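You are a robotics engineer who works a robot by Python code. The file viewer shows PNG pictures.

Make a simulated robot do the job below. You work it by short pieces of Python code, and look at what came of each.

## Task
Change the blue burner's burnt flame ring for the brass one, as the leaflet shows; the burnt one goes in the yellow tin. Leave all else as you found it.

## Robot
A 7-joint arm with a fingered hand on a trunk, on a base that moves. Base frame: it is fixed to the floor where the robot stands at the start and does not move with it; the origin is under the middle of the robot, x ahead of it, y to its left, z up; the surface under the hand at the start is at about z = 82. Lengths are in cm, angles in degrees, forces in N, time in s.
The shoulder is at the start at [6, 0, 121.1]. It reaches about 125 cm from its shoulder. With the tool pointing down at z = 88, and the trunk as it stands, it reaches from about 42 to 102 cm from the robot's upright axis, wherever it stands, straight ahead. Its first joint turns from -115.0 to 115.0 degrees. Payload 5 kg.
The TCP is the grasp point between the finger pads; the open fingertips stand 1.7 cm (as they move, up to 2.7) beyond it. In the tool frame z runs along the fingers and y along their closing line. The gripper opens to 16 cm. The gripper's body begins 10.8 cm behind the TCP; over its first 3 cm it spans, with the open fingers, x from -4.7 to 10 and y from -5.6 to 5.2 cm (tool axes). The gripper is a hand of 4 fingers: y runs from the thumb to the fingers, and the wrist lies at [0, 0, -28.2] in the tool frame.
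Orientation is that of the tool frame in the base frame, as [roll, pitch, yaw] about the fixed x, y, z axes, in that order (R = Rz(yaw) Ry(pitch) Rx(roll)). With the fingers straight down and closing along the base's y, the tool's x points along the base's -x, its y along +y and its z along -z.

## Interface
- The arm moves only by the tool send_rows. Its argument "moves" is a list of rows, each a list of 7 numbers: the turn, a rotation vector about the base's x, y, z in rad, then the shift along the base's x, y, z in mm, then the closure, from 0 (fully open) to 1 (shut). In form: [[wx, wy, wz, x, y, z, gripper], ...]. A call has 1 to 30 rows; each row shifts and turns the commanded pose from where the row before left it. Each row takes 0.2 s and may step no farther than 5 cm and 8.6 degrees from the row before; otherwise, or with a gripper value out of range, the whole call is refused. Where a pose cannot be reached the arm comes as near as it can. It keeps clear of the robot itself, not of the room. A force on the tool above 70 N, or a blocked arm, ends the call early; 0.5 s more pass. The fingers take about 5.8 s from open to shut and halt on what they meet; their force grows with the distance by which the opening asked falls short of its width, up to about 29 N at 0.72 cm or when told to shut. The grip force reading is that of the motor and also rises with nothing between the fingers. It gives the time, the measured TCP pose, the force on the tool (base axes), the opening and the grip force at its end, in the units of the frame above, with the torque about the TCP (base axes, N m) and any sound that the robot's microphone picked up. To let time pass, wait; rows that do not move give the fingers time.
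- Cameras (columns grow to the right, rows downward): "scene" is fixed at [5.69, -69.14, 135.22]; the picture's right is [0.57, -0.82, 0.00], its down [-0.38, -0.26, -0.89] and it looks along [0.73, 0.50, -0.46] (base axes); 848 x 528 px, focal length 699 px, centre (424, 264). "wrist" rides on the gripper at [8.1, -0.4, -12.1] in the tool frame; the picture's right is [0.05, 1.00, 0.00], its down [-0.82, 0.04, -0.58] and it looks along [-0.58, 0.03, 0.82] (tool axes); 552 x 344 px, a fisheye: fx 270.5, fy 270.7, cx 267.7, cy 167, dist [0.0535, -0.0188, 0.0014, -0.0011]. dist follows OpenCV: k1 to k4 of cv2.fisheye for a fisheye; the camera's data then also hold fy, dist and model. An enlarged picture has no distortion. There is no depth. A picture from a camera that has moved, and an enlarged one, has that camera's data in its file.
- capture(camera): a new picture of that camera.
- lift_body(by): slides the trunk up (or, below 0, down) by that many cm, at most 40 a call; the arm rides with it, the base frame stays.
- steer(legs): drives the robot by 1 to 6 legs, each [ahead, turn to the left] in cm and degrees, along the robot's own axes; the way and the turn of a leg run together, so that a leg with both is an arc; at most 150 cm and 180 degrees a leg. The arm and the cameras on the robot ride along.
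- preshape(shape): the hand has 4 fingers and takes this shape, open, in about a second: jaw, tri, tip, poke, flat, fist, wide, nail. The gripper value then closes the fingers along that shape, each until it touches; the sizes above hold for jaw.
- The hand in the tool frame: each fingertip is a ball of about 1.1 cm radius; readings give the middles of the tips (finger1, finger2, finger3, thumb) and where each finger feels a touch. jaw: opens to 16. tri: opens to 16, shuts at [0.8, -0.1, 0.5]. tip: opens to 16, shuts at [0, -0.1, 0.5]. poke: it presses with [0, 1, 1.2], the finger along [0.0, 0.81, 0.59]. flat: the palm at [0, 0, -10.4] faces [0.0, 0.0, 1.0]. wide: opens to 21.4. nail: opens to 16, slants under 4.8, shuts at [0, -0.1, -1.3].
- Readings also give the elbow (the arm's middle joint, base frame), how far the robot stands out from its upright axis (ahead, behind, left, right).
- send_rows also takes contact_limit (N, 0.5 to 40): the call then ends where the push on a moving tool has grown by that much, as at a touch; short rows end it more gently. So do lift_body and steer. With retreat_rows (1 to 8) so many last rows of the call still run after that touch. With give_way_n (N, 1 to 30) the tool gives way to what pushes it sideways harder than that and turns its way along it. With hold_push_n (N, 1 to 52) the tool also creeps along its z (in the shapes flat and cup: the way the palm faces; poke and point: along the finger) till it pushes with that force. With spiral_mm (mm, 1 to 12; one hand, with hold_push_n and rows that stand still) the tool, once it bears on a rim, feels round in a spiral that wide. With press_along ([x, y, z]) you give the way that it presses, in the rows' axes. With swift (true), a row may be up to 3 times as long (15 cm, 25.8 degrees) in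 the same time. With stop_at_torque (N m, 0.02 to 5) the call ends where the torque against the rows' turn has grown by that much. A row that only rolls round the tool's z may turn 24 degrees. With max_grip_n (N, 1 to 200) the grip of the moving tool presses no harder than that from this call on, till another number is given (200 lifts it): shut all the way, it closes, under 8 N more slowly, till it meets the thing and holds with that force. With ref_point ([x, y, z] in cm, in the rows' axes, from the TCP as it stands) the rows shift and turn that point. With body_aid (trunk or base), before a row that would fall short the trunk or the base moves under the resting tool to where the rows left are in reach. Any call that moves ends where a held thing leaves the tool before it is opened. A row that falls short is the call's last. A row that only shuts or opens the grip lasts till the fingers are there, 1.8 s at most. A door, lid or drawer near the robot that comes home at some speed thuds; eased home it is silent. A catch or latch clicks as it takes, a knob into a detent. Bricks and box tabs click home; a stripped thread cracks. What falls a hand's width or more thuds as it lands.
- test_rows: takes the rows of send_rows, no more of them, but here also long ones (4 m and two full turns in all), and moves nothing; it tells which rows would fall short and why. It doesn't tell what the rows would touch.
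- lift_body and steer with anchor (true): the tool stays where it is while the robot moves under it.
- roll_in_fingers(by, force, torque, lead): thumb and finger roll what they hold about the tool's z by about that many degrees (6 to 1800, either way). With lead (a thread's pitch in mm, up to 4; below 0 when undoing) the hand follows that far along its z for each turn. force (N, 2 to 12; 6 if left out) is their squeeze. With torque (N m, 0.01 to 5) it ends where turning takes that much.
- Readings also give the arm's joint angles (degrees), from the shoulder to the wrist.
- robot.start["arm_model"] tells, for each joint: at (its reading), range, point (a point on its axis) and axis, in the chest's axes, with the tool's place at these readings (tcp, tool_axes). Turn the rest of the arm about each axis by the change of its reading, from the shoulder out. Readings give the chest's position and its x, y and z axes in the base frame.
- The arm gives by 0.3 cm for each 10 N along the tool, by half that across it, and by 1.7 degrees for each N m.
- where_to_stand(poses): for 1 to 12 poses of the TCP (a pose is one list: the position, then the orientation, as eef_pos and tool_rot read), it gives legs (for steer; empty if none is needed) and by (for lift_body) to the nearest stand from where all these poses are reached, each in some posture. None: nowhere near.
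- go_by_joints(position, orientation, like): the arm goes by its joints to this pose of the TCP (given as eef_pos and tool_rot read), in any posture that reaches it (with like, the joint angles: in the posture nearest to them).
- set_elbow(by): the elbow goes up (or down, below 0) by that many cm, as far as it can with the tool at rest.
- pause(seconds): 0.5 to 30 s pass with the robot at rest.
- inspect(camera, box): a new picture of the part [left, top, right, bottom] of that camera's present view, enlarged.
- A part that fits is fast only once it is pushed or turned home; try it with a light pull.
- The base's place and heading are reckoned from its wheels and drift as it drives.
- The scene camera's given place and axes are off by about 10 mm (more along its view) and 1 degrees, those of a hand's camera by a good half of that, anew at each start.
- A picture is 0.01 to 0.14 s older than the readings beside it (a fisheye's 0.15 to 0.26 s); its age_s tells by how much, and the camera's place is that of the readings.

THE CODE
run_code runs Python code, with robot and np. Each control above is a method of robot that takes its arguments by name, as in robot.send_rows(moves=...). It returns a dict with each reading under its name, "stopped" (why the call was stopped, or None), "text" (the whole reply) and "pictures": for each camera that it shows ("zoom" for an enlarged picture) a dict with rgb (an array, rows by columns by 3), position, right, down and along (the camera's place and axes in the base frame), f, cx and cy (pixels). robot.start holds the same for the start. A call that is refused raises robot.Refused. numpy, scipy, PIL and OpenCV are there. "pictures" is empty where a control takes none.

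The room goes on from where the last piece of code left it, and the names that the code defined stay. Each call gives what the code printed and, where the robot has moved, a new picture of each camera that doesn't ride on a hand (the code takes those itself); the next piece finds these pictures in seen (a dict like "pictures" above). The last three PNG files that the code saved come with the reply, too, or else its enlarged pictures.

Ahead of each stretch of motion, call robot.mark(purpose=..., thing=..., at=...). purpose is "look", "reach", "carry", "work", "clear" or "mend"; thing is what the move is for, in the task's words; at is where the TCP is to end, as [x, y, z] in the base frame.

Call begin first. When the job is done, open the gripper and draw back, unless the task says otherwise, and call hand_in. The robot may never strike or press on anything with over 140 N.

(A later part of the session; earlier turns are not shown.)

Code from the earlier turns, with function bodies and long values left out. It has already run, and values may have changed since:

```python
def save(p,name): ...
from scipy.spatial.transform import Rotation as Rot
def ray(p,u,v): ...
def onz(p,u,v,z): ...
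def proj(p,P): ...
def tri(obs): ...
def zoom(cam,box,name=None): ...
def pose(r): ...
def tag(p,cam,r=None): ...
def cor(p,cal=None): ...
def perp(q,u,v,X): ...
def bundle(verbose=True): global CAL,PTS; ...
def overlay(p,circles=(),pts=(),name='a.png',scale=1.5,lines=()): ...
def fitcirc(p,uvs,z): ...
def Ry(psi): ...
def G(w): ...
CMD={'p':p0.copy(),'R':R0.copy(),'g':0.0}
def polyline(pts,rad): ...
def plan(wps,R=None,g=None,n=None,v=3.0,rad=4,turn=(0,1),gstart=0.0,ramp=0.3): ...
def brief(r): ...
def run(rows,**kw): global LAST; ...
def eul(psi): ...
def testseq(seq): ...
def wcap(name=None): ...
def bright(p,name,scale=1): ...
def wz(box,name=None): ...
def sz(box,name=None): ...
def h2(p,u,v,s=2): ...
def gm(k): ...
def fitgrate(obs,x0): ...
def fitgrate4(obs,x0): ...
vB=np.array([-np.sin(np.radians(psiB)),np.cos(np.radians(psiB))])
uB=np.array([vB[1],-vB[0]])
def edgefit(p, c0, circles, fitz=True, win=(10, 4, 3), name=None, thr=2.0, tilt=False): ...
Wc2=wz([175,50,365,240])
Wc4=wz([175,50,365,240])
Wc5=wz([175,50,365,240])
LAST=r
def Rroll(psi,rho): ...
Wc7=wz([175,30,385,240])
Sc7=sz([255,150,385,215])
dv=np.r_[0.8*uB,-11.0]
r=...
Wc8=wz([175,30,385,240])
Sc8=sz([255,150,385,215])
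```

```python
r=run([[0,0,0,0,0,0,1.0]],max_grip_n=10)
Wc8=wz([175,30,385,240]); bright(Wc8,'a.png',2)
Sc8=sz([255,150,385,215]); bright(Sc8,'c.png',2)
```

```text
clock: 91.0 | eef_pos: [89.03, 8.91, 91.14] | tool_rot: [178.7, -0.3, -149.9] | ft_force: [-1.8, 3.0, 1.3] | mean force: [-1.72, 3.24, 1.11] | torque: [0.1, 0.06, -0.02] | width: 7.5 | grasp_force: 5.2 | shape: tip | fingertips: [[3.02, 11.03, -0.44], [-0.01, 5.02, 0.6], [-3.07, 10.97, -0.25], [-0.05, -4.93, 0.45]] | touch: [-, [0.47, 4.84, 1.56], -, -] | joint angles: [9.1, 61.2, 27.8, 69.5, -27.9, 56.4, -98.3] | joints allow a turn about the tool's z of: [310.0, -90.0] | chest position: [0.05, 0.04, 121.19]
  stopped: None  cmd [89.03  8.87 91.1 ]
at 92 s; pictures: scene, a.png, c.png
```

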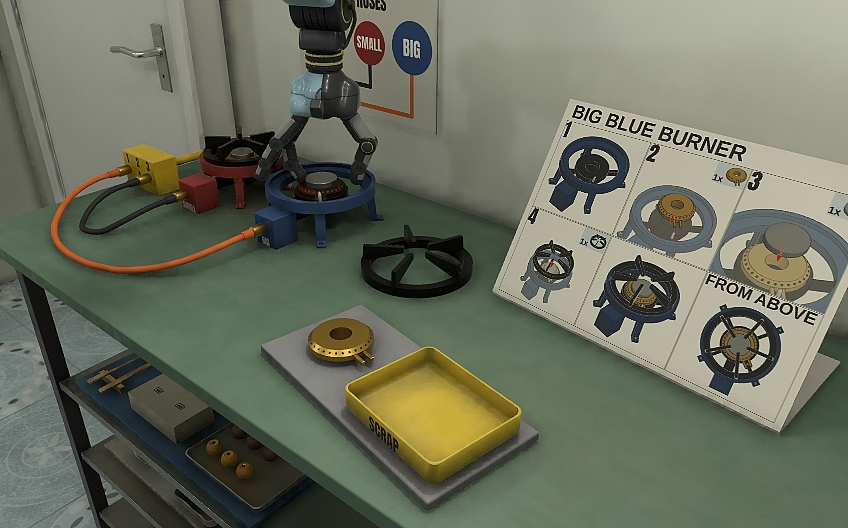

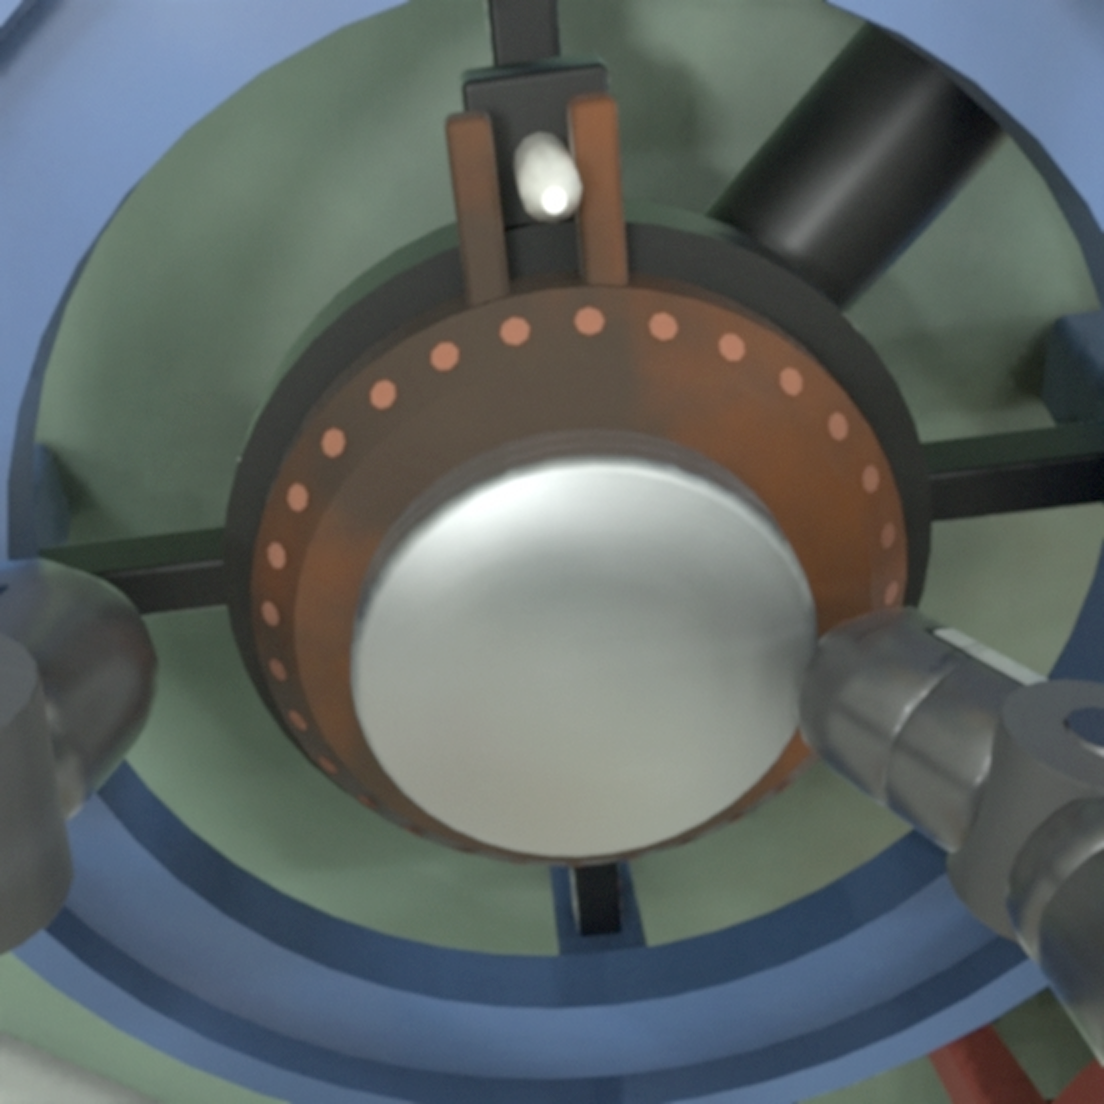

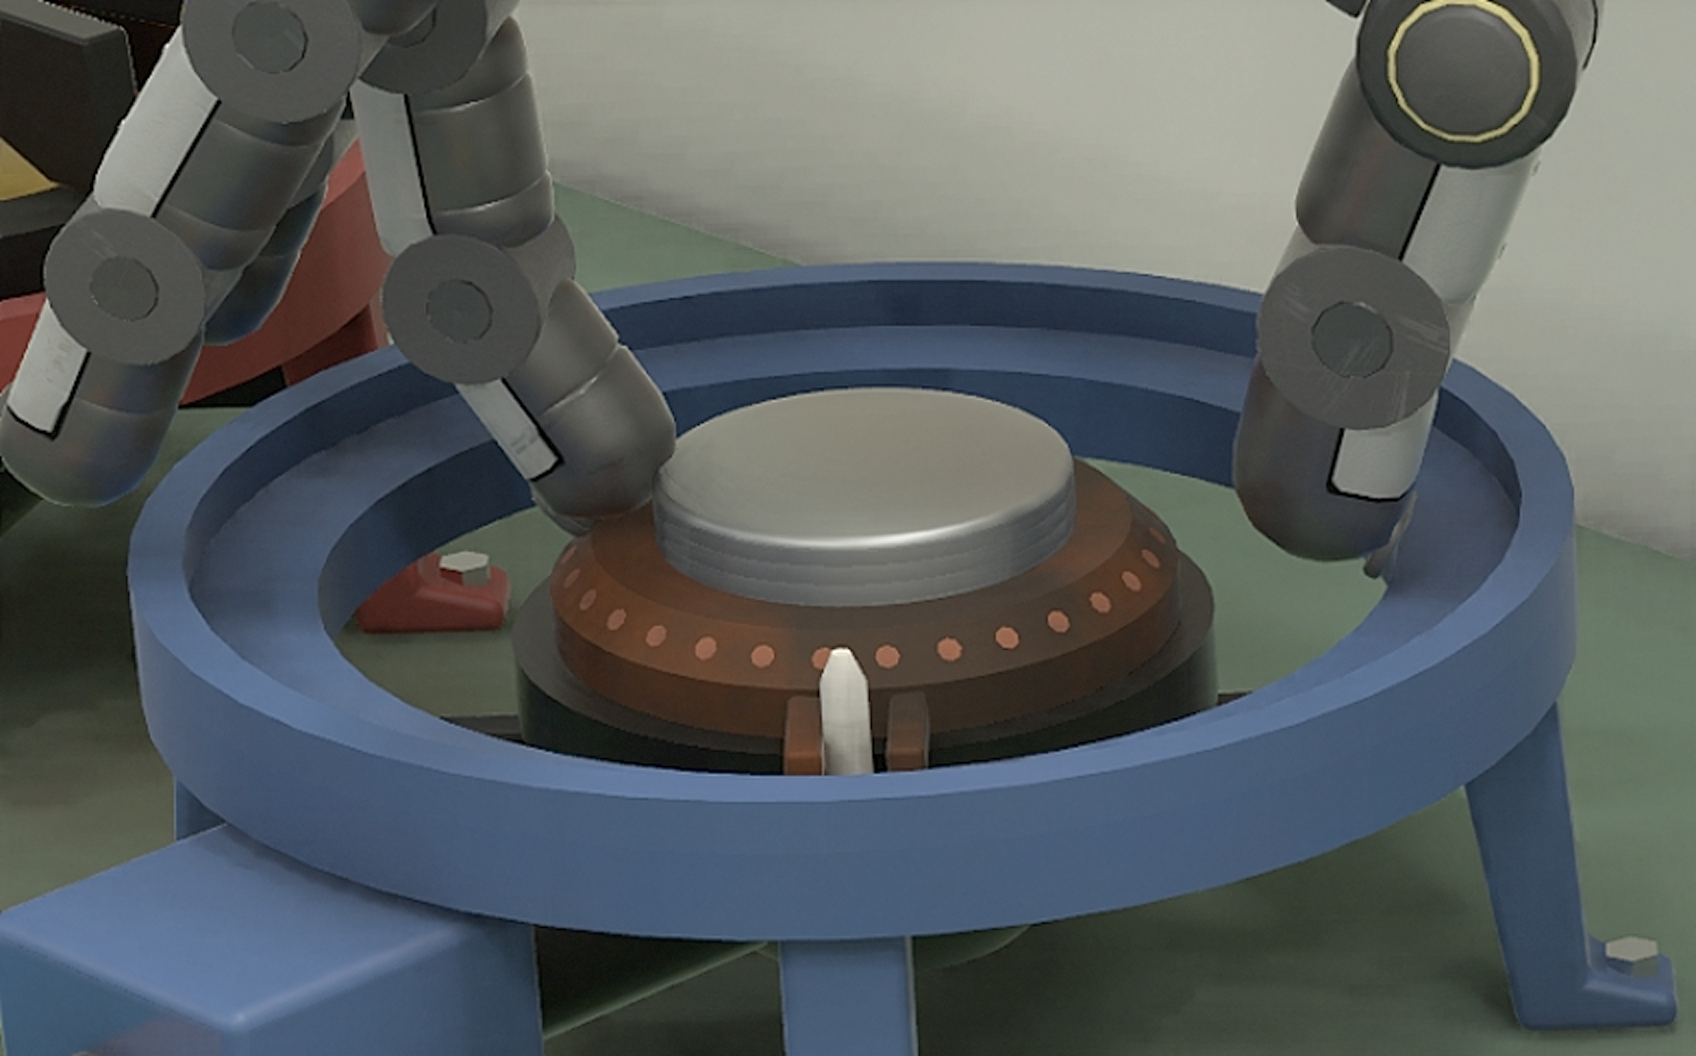

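```python
cc=edgefit(Wc8,[88.25,9.95,90.6],[(0,2.76,-80,80),(0,2.7,190,270)])
pm,Rm=pose(LAST); ct=Rm.T@(cc-pm)
dv=np.r_[(ct[1]+0.12)*vB-(ct[0]-0.05)*uB,0.47-(pm[2]-cc[2])]*10; print(dv)
rvt=np.r_[uB,0]*np.radians(1.3)
robot.mark(purpose='mend',thing="blue burner's cap",at=(pm+dv/10).tolist())
ks=(.15,.25,.27,.22,.11)
r=run([[*(rvt*k),*(dv*k),G(w)] for k,w in zip(ks,(7.4,6.9,6.3,5.8,5.5))]+[[0,0,0,0,0,0,G(4.3)]]*4,max_grip_n=9)
Wc9=wz([175,50,365,240]); bright(Wc9,'a.png',2)
Sc9=sz([255,150,385,215]); bright(Sc9,'c.png',2)
cc=edgefit(Wc9,[88.2,10.05,90.6],[(0,2.76,-30,80),(0,2.7,180,270)])
```

```text
fit [88.16  9.92 90.83] tilt [0. 0.] n 76 med 0.006 tool [0.24 1.3  0.34]
[-8.77 11.35  1.62]
clock: 93.8 | eef_pos: [88.22, 9.91, 91.19] | tool_rot: [177.7, -0.2, -150.0] | ft_force: [0.4, 0.1, 1.2] | mean force: [-0.23, 0.75, 1.06] | torque: [0.01, 0.0, 0.0] | width: 4.89 | grasp_force: 9.4 | shape: tip | fingertips: [[2.99, 9.85, 0.32], [0.01, 3.42, 0.61], [-2.96, 9.47, 0.39], [0.05, -3.58, 0.35]] | touch: [-, [-0.03, 2.72, 0.88], -, [-0.14, -2.59, 0.72]] | joint angles: [9.1, 60.8, 28.3, 70.7, -27.2, 56.2, -97.9] | joints allow a turn about the tool's z of: [310.0, -90.0] | chest position: [0.06, 0.02, 121.19]
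  stopped: None  cmd [88.15 10.   91.26]
fit [88.3   9.81 90.74] tilt [0. 0.] n 62 med 0.004 tool [-0.02 -0.15  0.44]
at 94 s; pictures: scene, a.png, c.png
```

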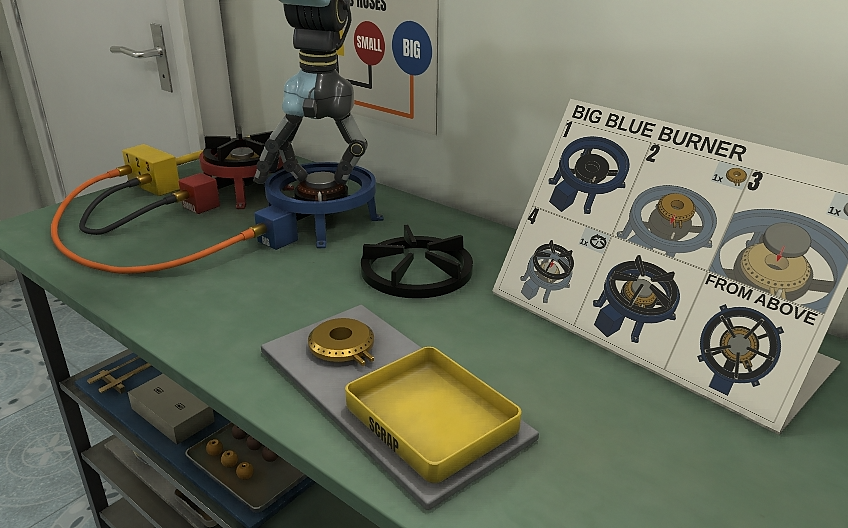

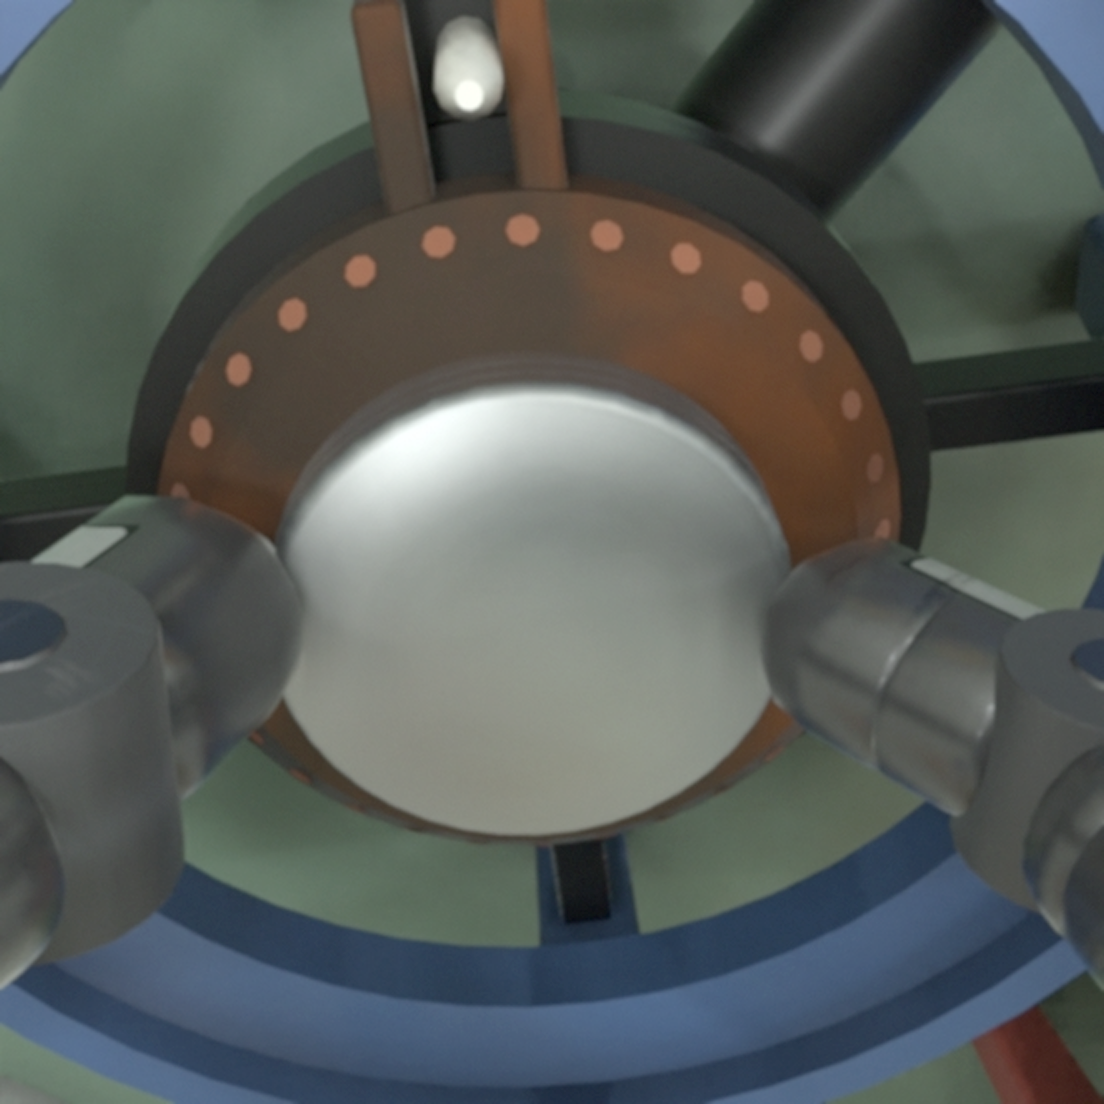

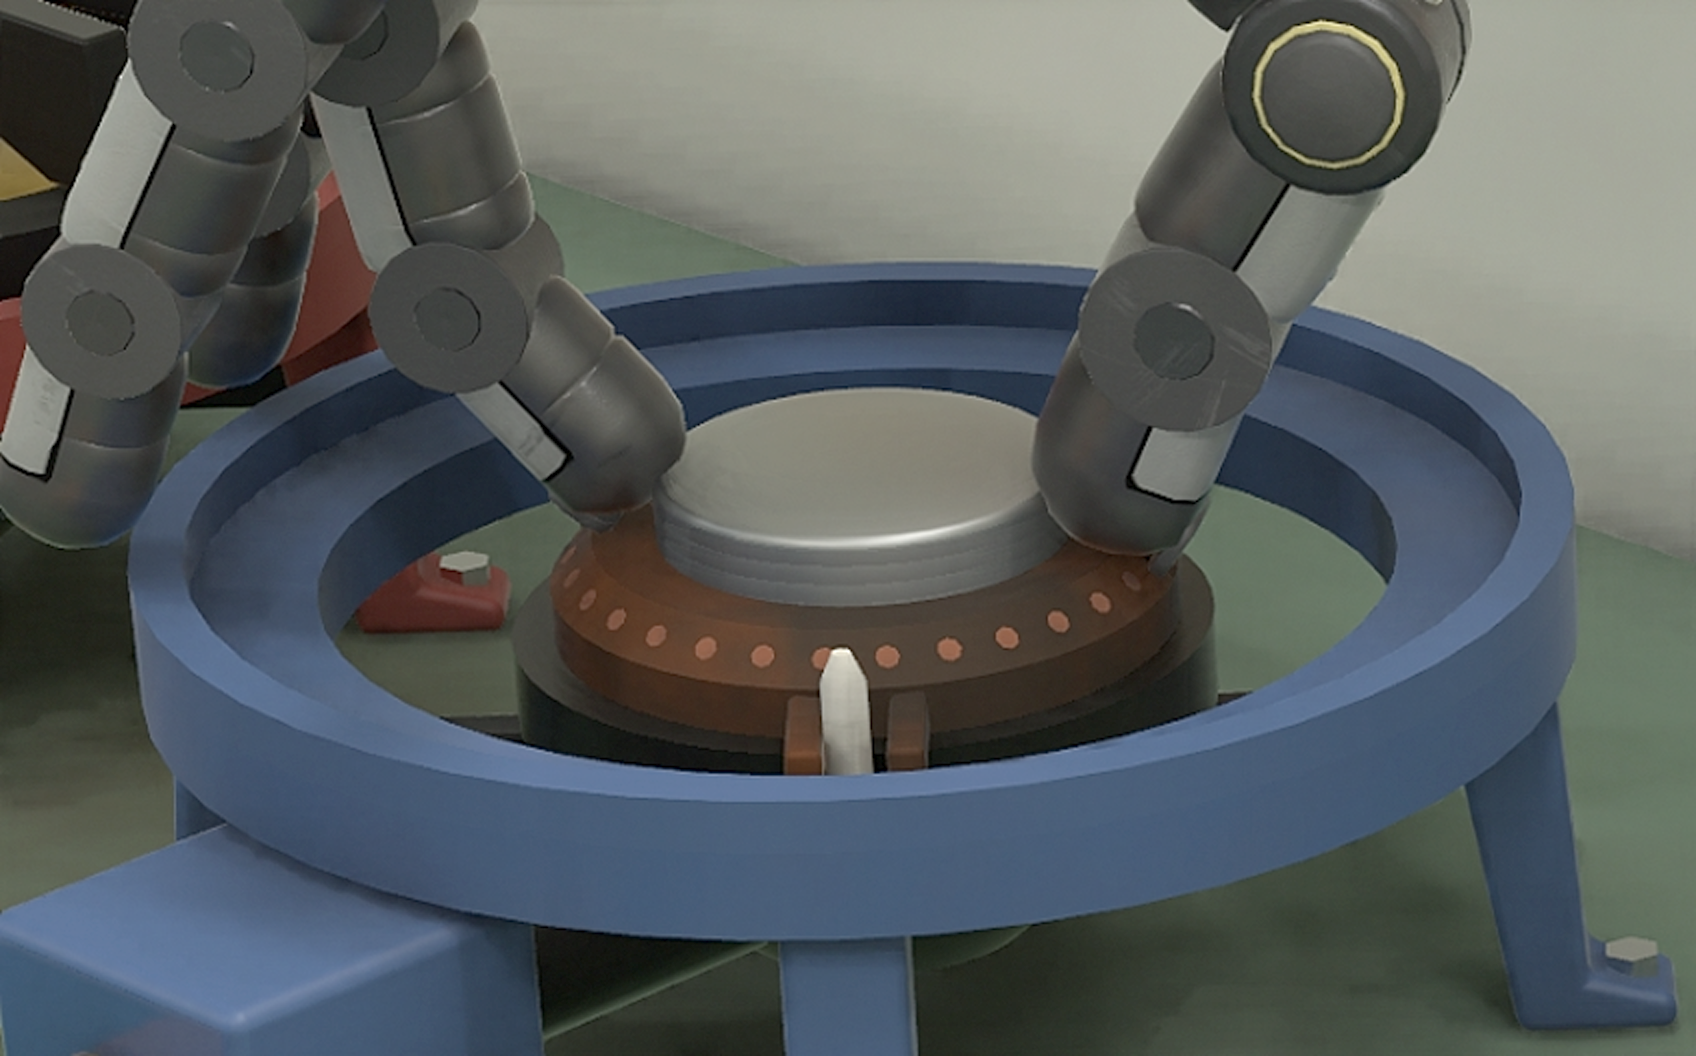

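```python
GRIP_C={'p':CMD['p'].copy(),'R':CMD['R'].copy(),'meas':pose(LAST)}
robot.mark(purpose='carry',thing="blue burner's cap",at=[70,-1,84.4])
P=CMD['p'].copy()
r=run(plan([P+[0,0,1.45],P+np.r_[-1.7*uB,1.45]],n=7,rad=0.4))
Wc10=wz([175,50,365,240]); bright(Wc10,'a.png',2)
Sc10=sz([255,145,385,210]); bright(Sc10,'c.png',2)
```

```text
clock: 95.0 | eef_pos: [87.42, 9.61, 92.7] | tool_rot: [177.7, -0.1, -150.0] | ft_force: [-0.8, 0.0, 0.4] | torque: [0.0, 0.0, 0.0] | width: 4.02 | grasp_force: 0.0 | shape: tip | fingertips: [[3.04, 12.19, -1.17], [0.03, 3.09, 0.74], [-3.04, 12.14, -1.2], [-0.02, -3.33, 0.33]] | joint angles: [9.8, 58.9, 28.6, 72.5, -26.9, 56.3, -97.9] | joints allow a turn about the tool's z of: [310.0, -90.0] | chest position: [0.05, 0.01, 121.19] | stopped in row 5: the held thing left the tool; the commanded pose is now the measured one
  stopped: stopped in row 5: the held thing left the tool; the commanded pose is now the measured one  cmd [87.42  9.61 92.7 ]
at 95 s; pictures: scene, a.png, c.png
```

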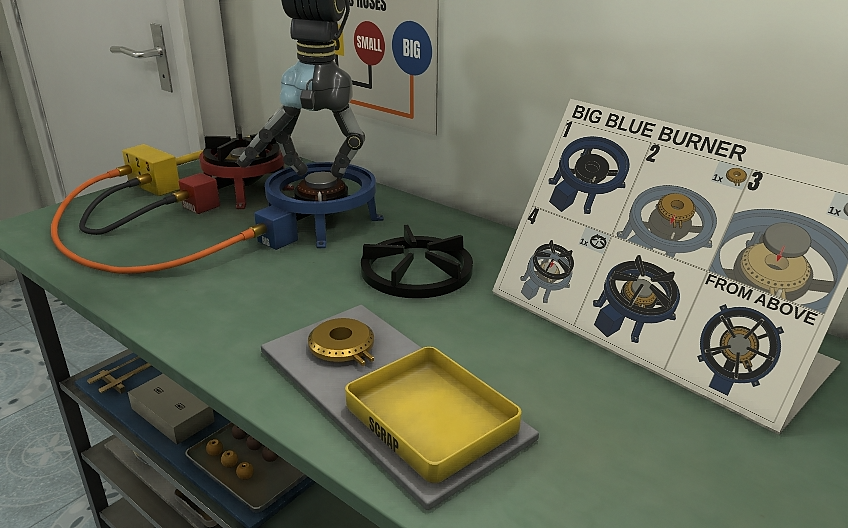

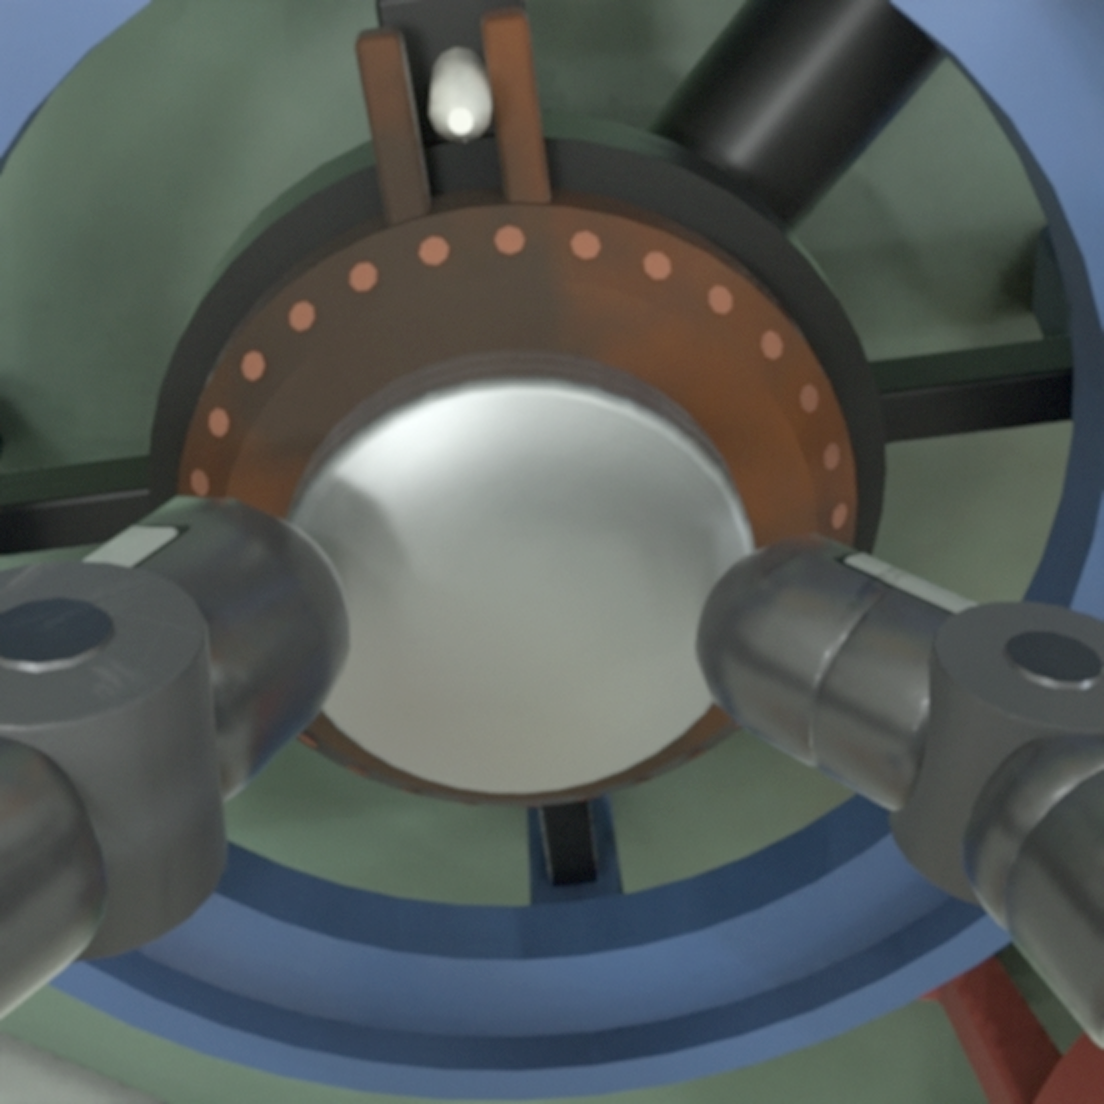

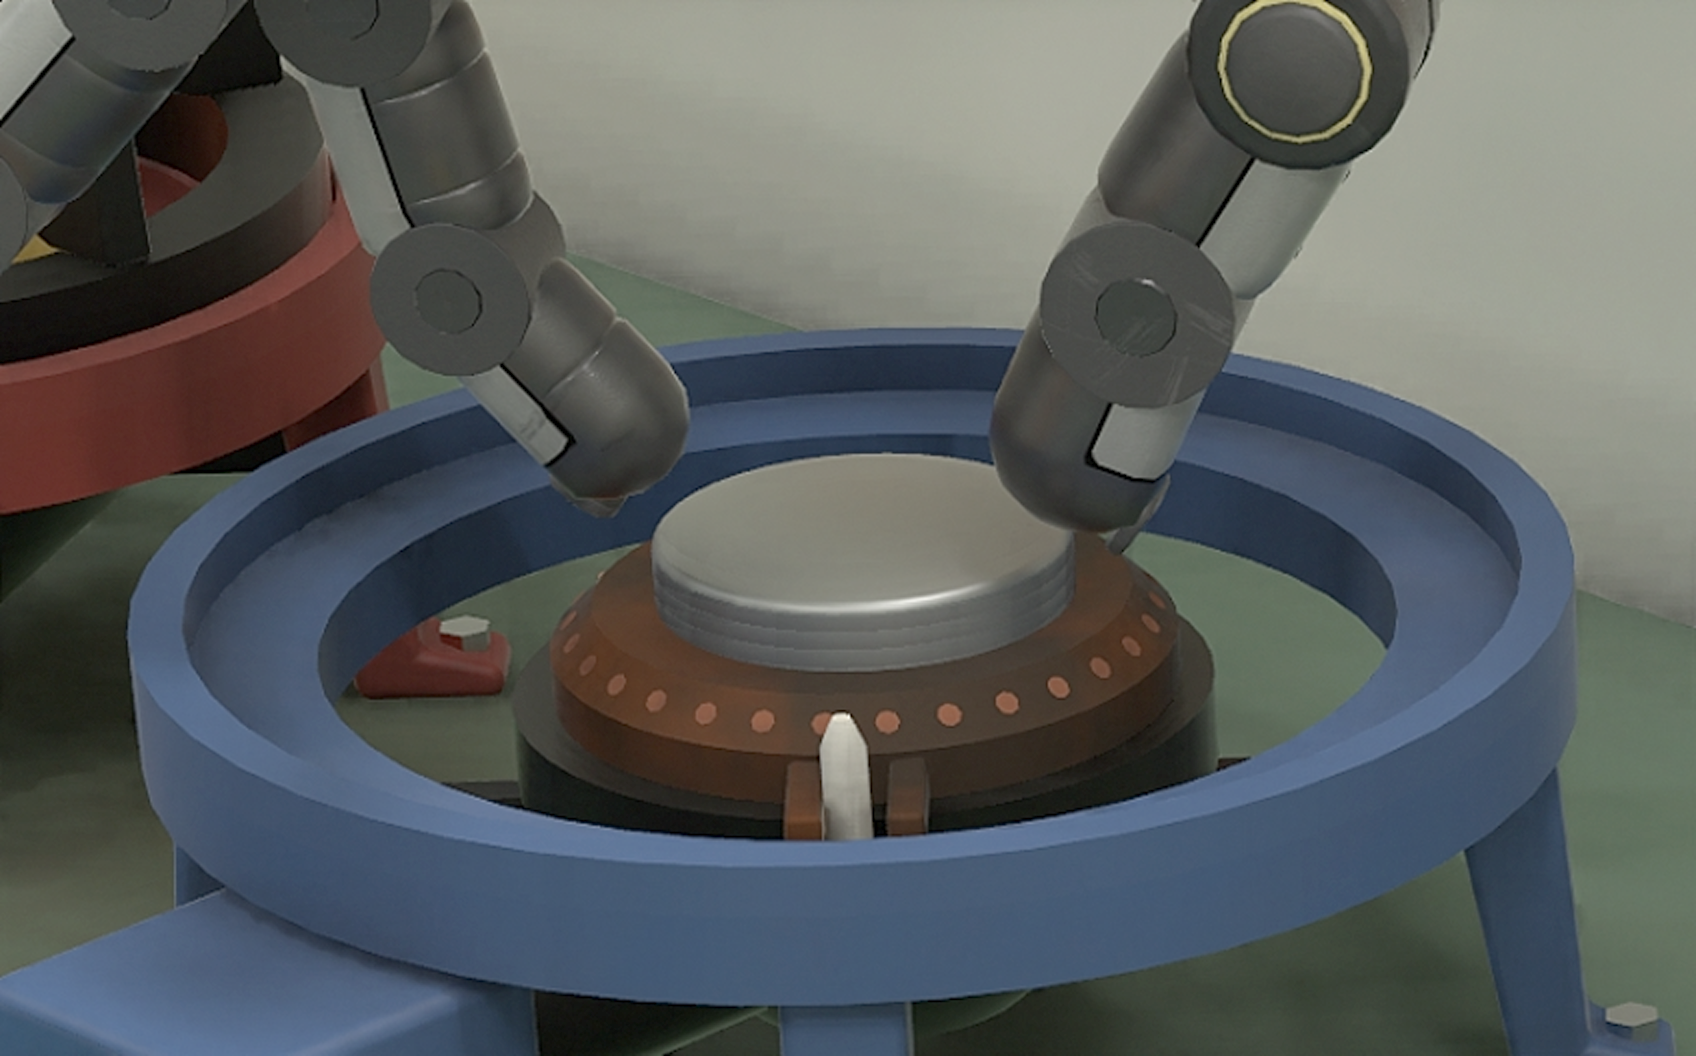

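```python
robot.mark(purpose='mend',thing="blue burner's cap",at=[88.25,9.95,90.0])
r=run(plan([[88.25,9.95,93.4]],Ry(30),G(6),n=4))
r=robot.preshape(shape='nail'); LAST=r; CMD['g']=0; brief(r)
r=run([[0,0,0,0,0,0,G(5.9)]]*2,max_grip_n=200)
Wn0=wz([175,50,365,240]); bright(Wn0,'a.png',2)
Sn0=sz([255,125,385,205]); bright(Sn0,'c.png',2)
```

```text
clock: 96.2 | eef_pos: [88.11, 9.99, 93.49] | tool_rot: [179.7, 0.0, -150.1] | ft_force: [-0.2, -0.4, -0.1] | torque: [0.01, -0.04, 0.0] | width: 5.91 | grasp_force: 0.1 | shape: tip | fingertips: [[3.03, 12.52, -1.52], [0.03, 4.0, 0.74], [-2.97, 12.42, -1.51], [0.01, -4.24, 0.43]] | joint angles: [8.2, 58.3, 27.5, 71.8, -28.0, 56.4, -96.5] | joints allow a turn about the tool's z of: [310.0, -90.0] | chest position: [0.04, 0.03, 121.19]
  stopped: None  cmd [88.25  9.95 93.4 ]
clock: 97.1 | eef_pos: [88.17, 10.01, 93.59] | tool_rot: [179.7, 0.0, -150.1] | ft_force: [0.2, -0.4, 0.0] | torque: [0.03, 0.01, 0.03] | width: 16.01 | grasp_force: 0.1 | shape: nail | fingertips: [[3.03, 12.52, -1.52], [0.11, 8.86, 0.68], [-2.97, 12.42, -1.51], [0.01, -8.95, 0.56]] | joint angles: [8.2, 58.4, 27.5, 71.8, -28.0, 56.4, -96.4] | chest position: [0.07, 0.02, 121.19]
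clock: 99.9 | eef_pos: [88.17, 10.01, 93.59] | tool_rot: [179.7, 0.0, -150.1] | ft_force: [0.3, 0.0, 1.5] | mean force: [-0.11, -0.04, 0.17] | torque: [-0.01, -0.04, -0.01] | width: 5.94 | grasp_force: 0.0 | shape: nail | fingertips: [[2.98, 12.06, -1.19], [0.08, 3.76, -0.42], [-2.98, 12.38, -1.46], [0.02, -4.06, -0.5]] | joint angles: [8.2, 58.4, 27.5, 71.8, -28.0, 56.4, -96.4] | joints allow a turn about the tool's z of: [310.0, -90.0] | chest position: [0.07, 0.02, 121.19]
  stopped: None  cmd [88.25  9.95 93.4 ]
at 100 s; pictures: scene, a.png, c.png
```

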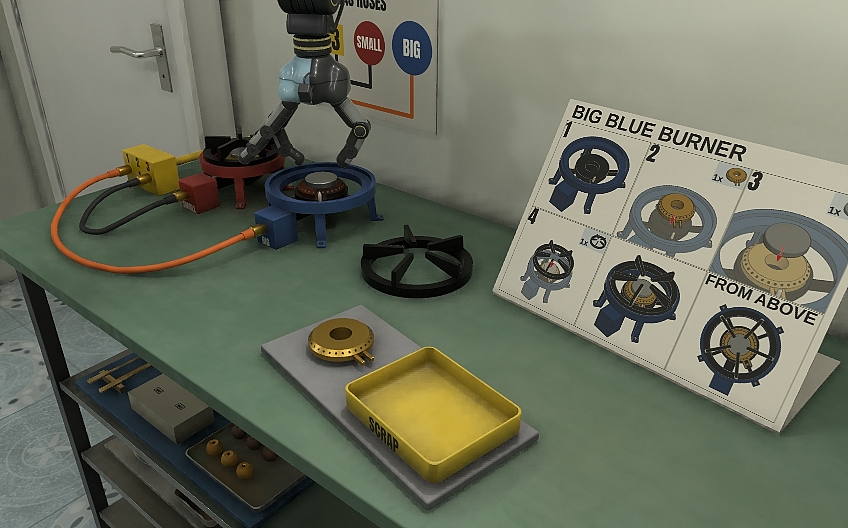

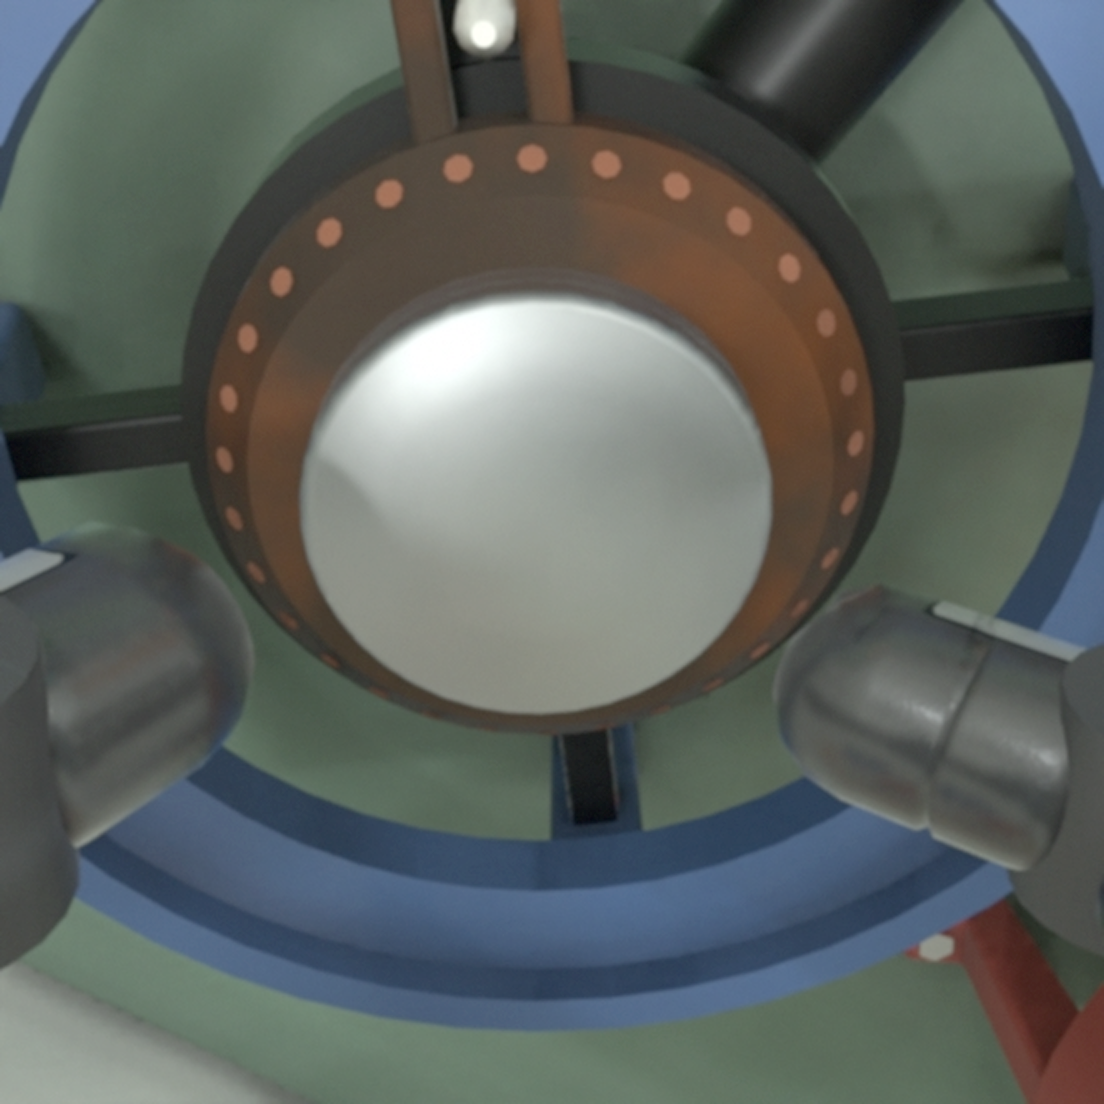

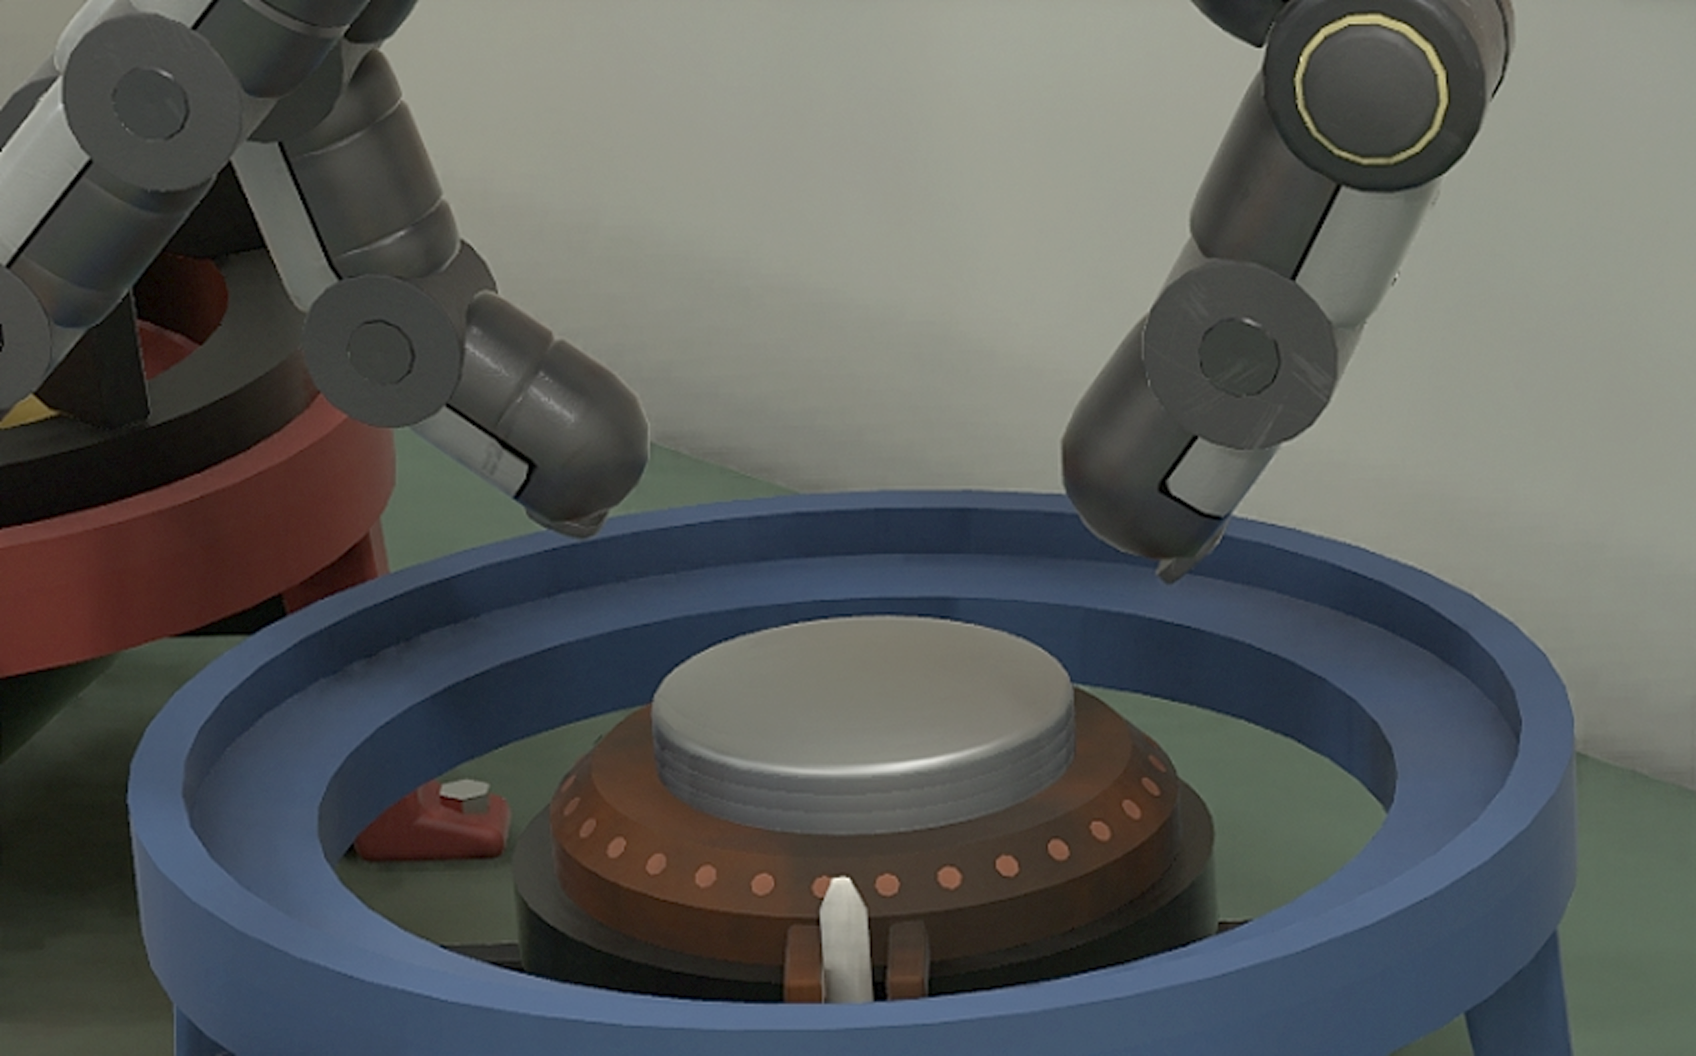

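```python
cc=edgefit(Wn0,[88.3,9.85,90.7],[(0,2.76,-40,100),(0,2.7,180,270)])
pm,Rm=pose(LAST); ct=Rm.T@(cc-pm)
dxy=(ct[1]+0.3)*vB-(ct[0]-0.03)*uB; print(dxy)
P=CMD['p']+np.r_[dxy,0]
r=run(plan([[P[0],P[1],92.3],[P[0],P[1],91.1]],n=6,rad=1),contact_limit=4)
Wn1=wz([175,50,365,240]); bright(Wn1,'a.png',2)
cc=edgefit(Wn1,[88.3,9.85,90.7],[(0,2.76,-10,70),(0,2.7,180,270)])
Sn1=sz([275,150,365,205]); bright(Sn1,'c.png',2)
```

```text
fit [88.2   9.95 90.84] tilt [0. 0.] n 74 med 0.006 tool [ 0.   -0.08  2.75]
[-0.09  0.2 ]
clock: 101.6 | eef_pos: [88.17, 10.25, 91.11] | tool_rot: [179.7, 0.0, -150.1] | ft_force: [0.1, -0.1, 0.0] | torque: [0.04, 0.0, 0.01] | width: 5.86 | grasp_force: 0.0 | shape: nail | fingertips: [[2.99, 12.51, -1.56], [0.05, 4.03, -0.43], [-3.0, 12.51, -1.48], [0.02, -4.18, -0.59]] | joint angles: [7.8, 60.0, 26.9, 71.8, -28.5, 54.8, -96.0] | joints allow a turn about the tool's z of: [310.0, -90.0] | chest position: [0.06, 0.02, 121.19]
  stopped: None  cmd [88.16 10.15 91.1 ]
fit [88.17  9.94 90.74] tilt [0. 0.] n 53 med 0.007 tool [ 0.16 -0.27  0.37]
at 102 s; pictures: scene, a.png, c.png
```

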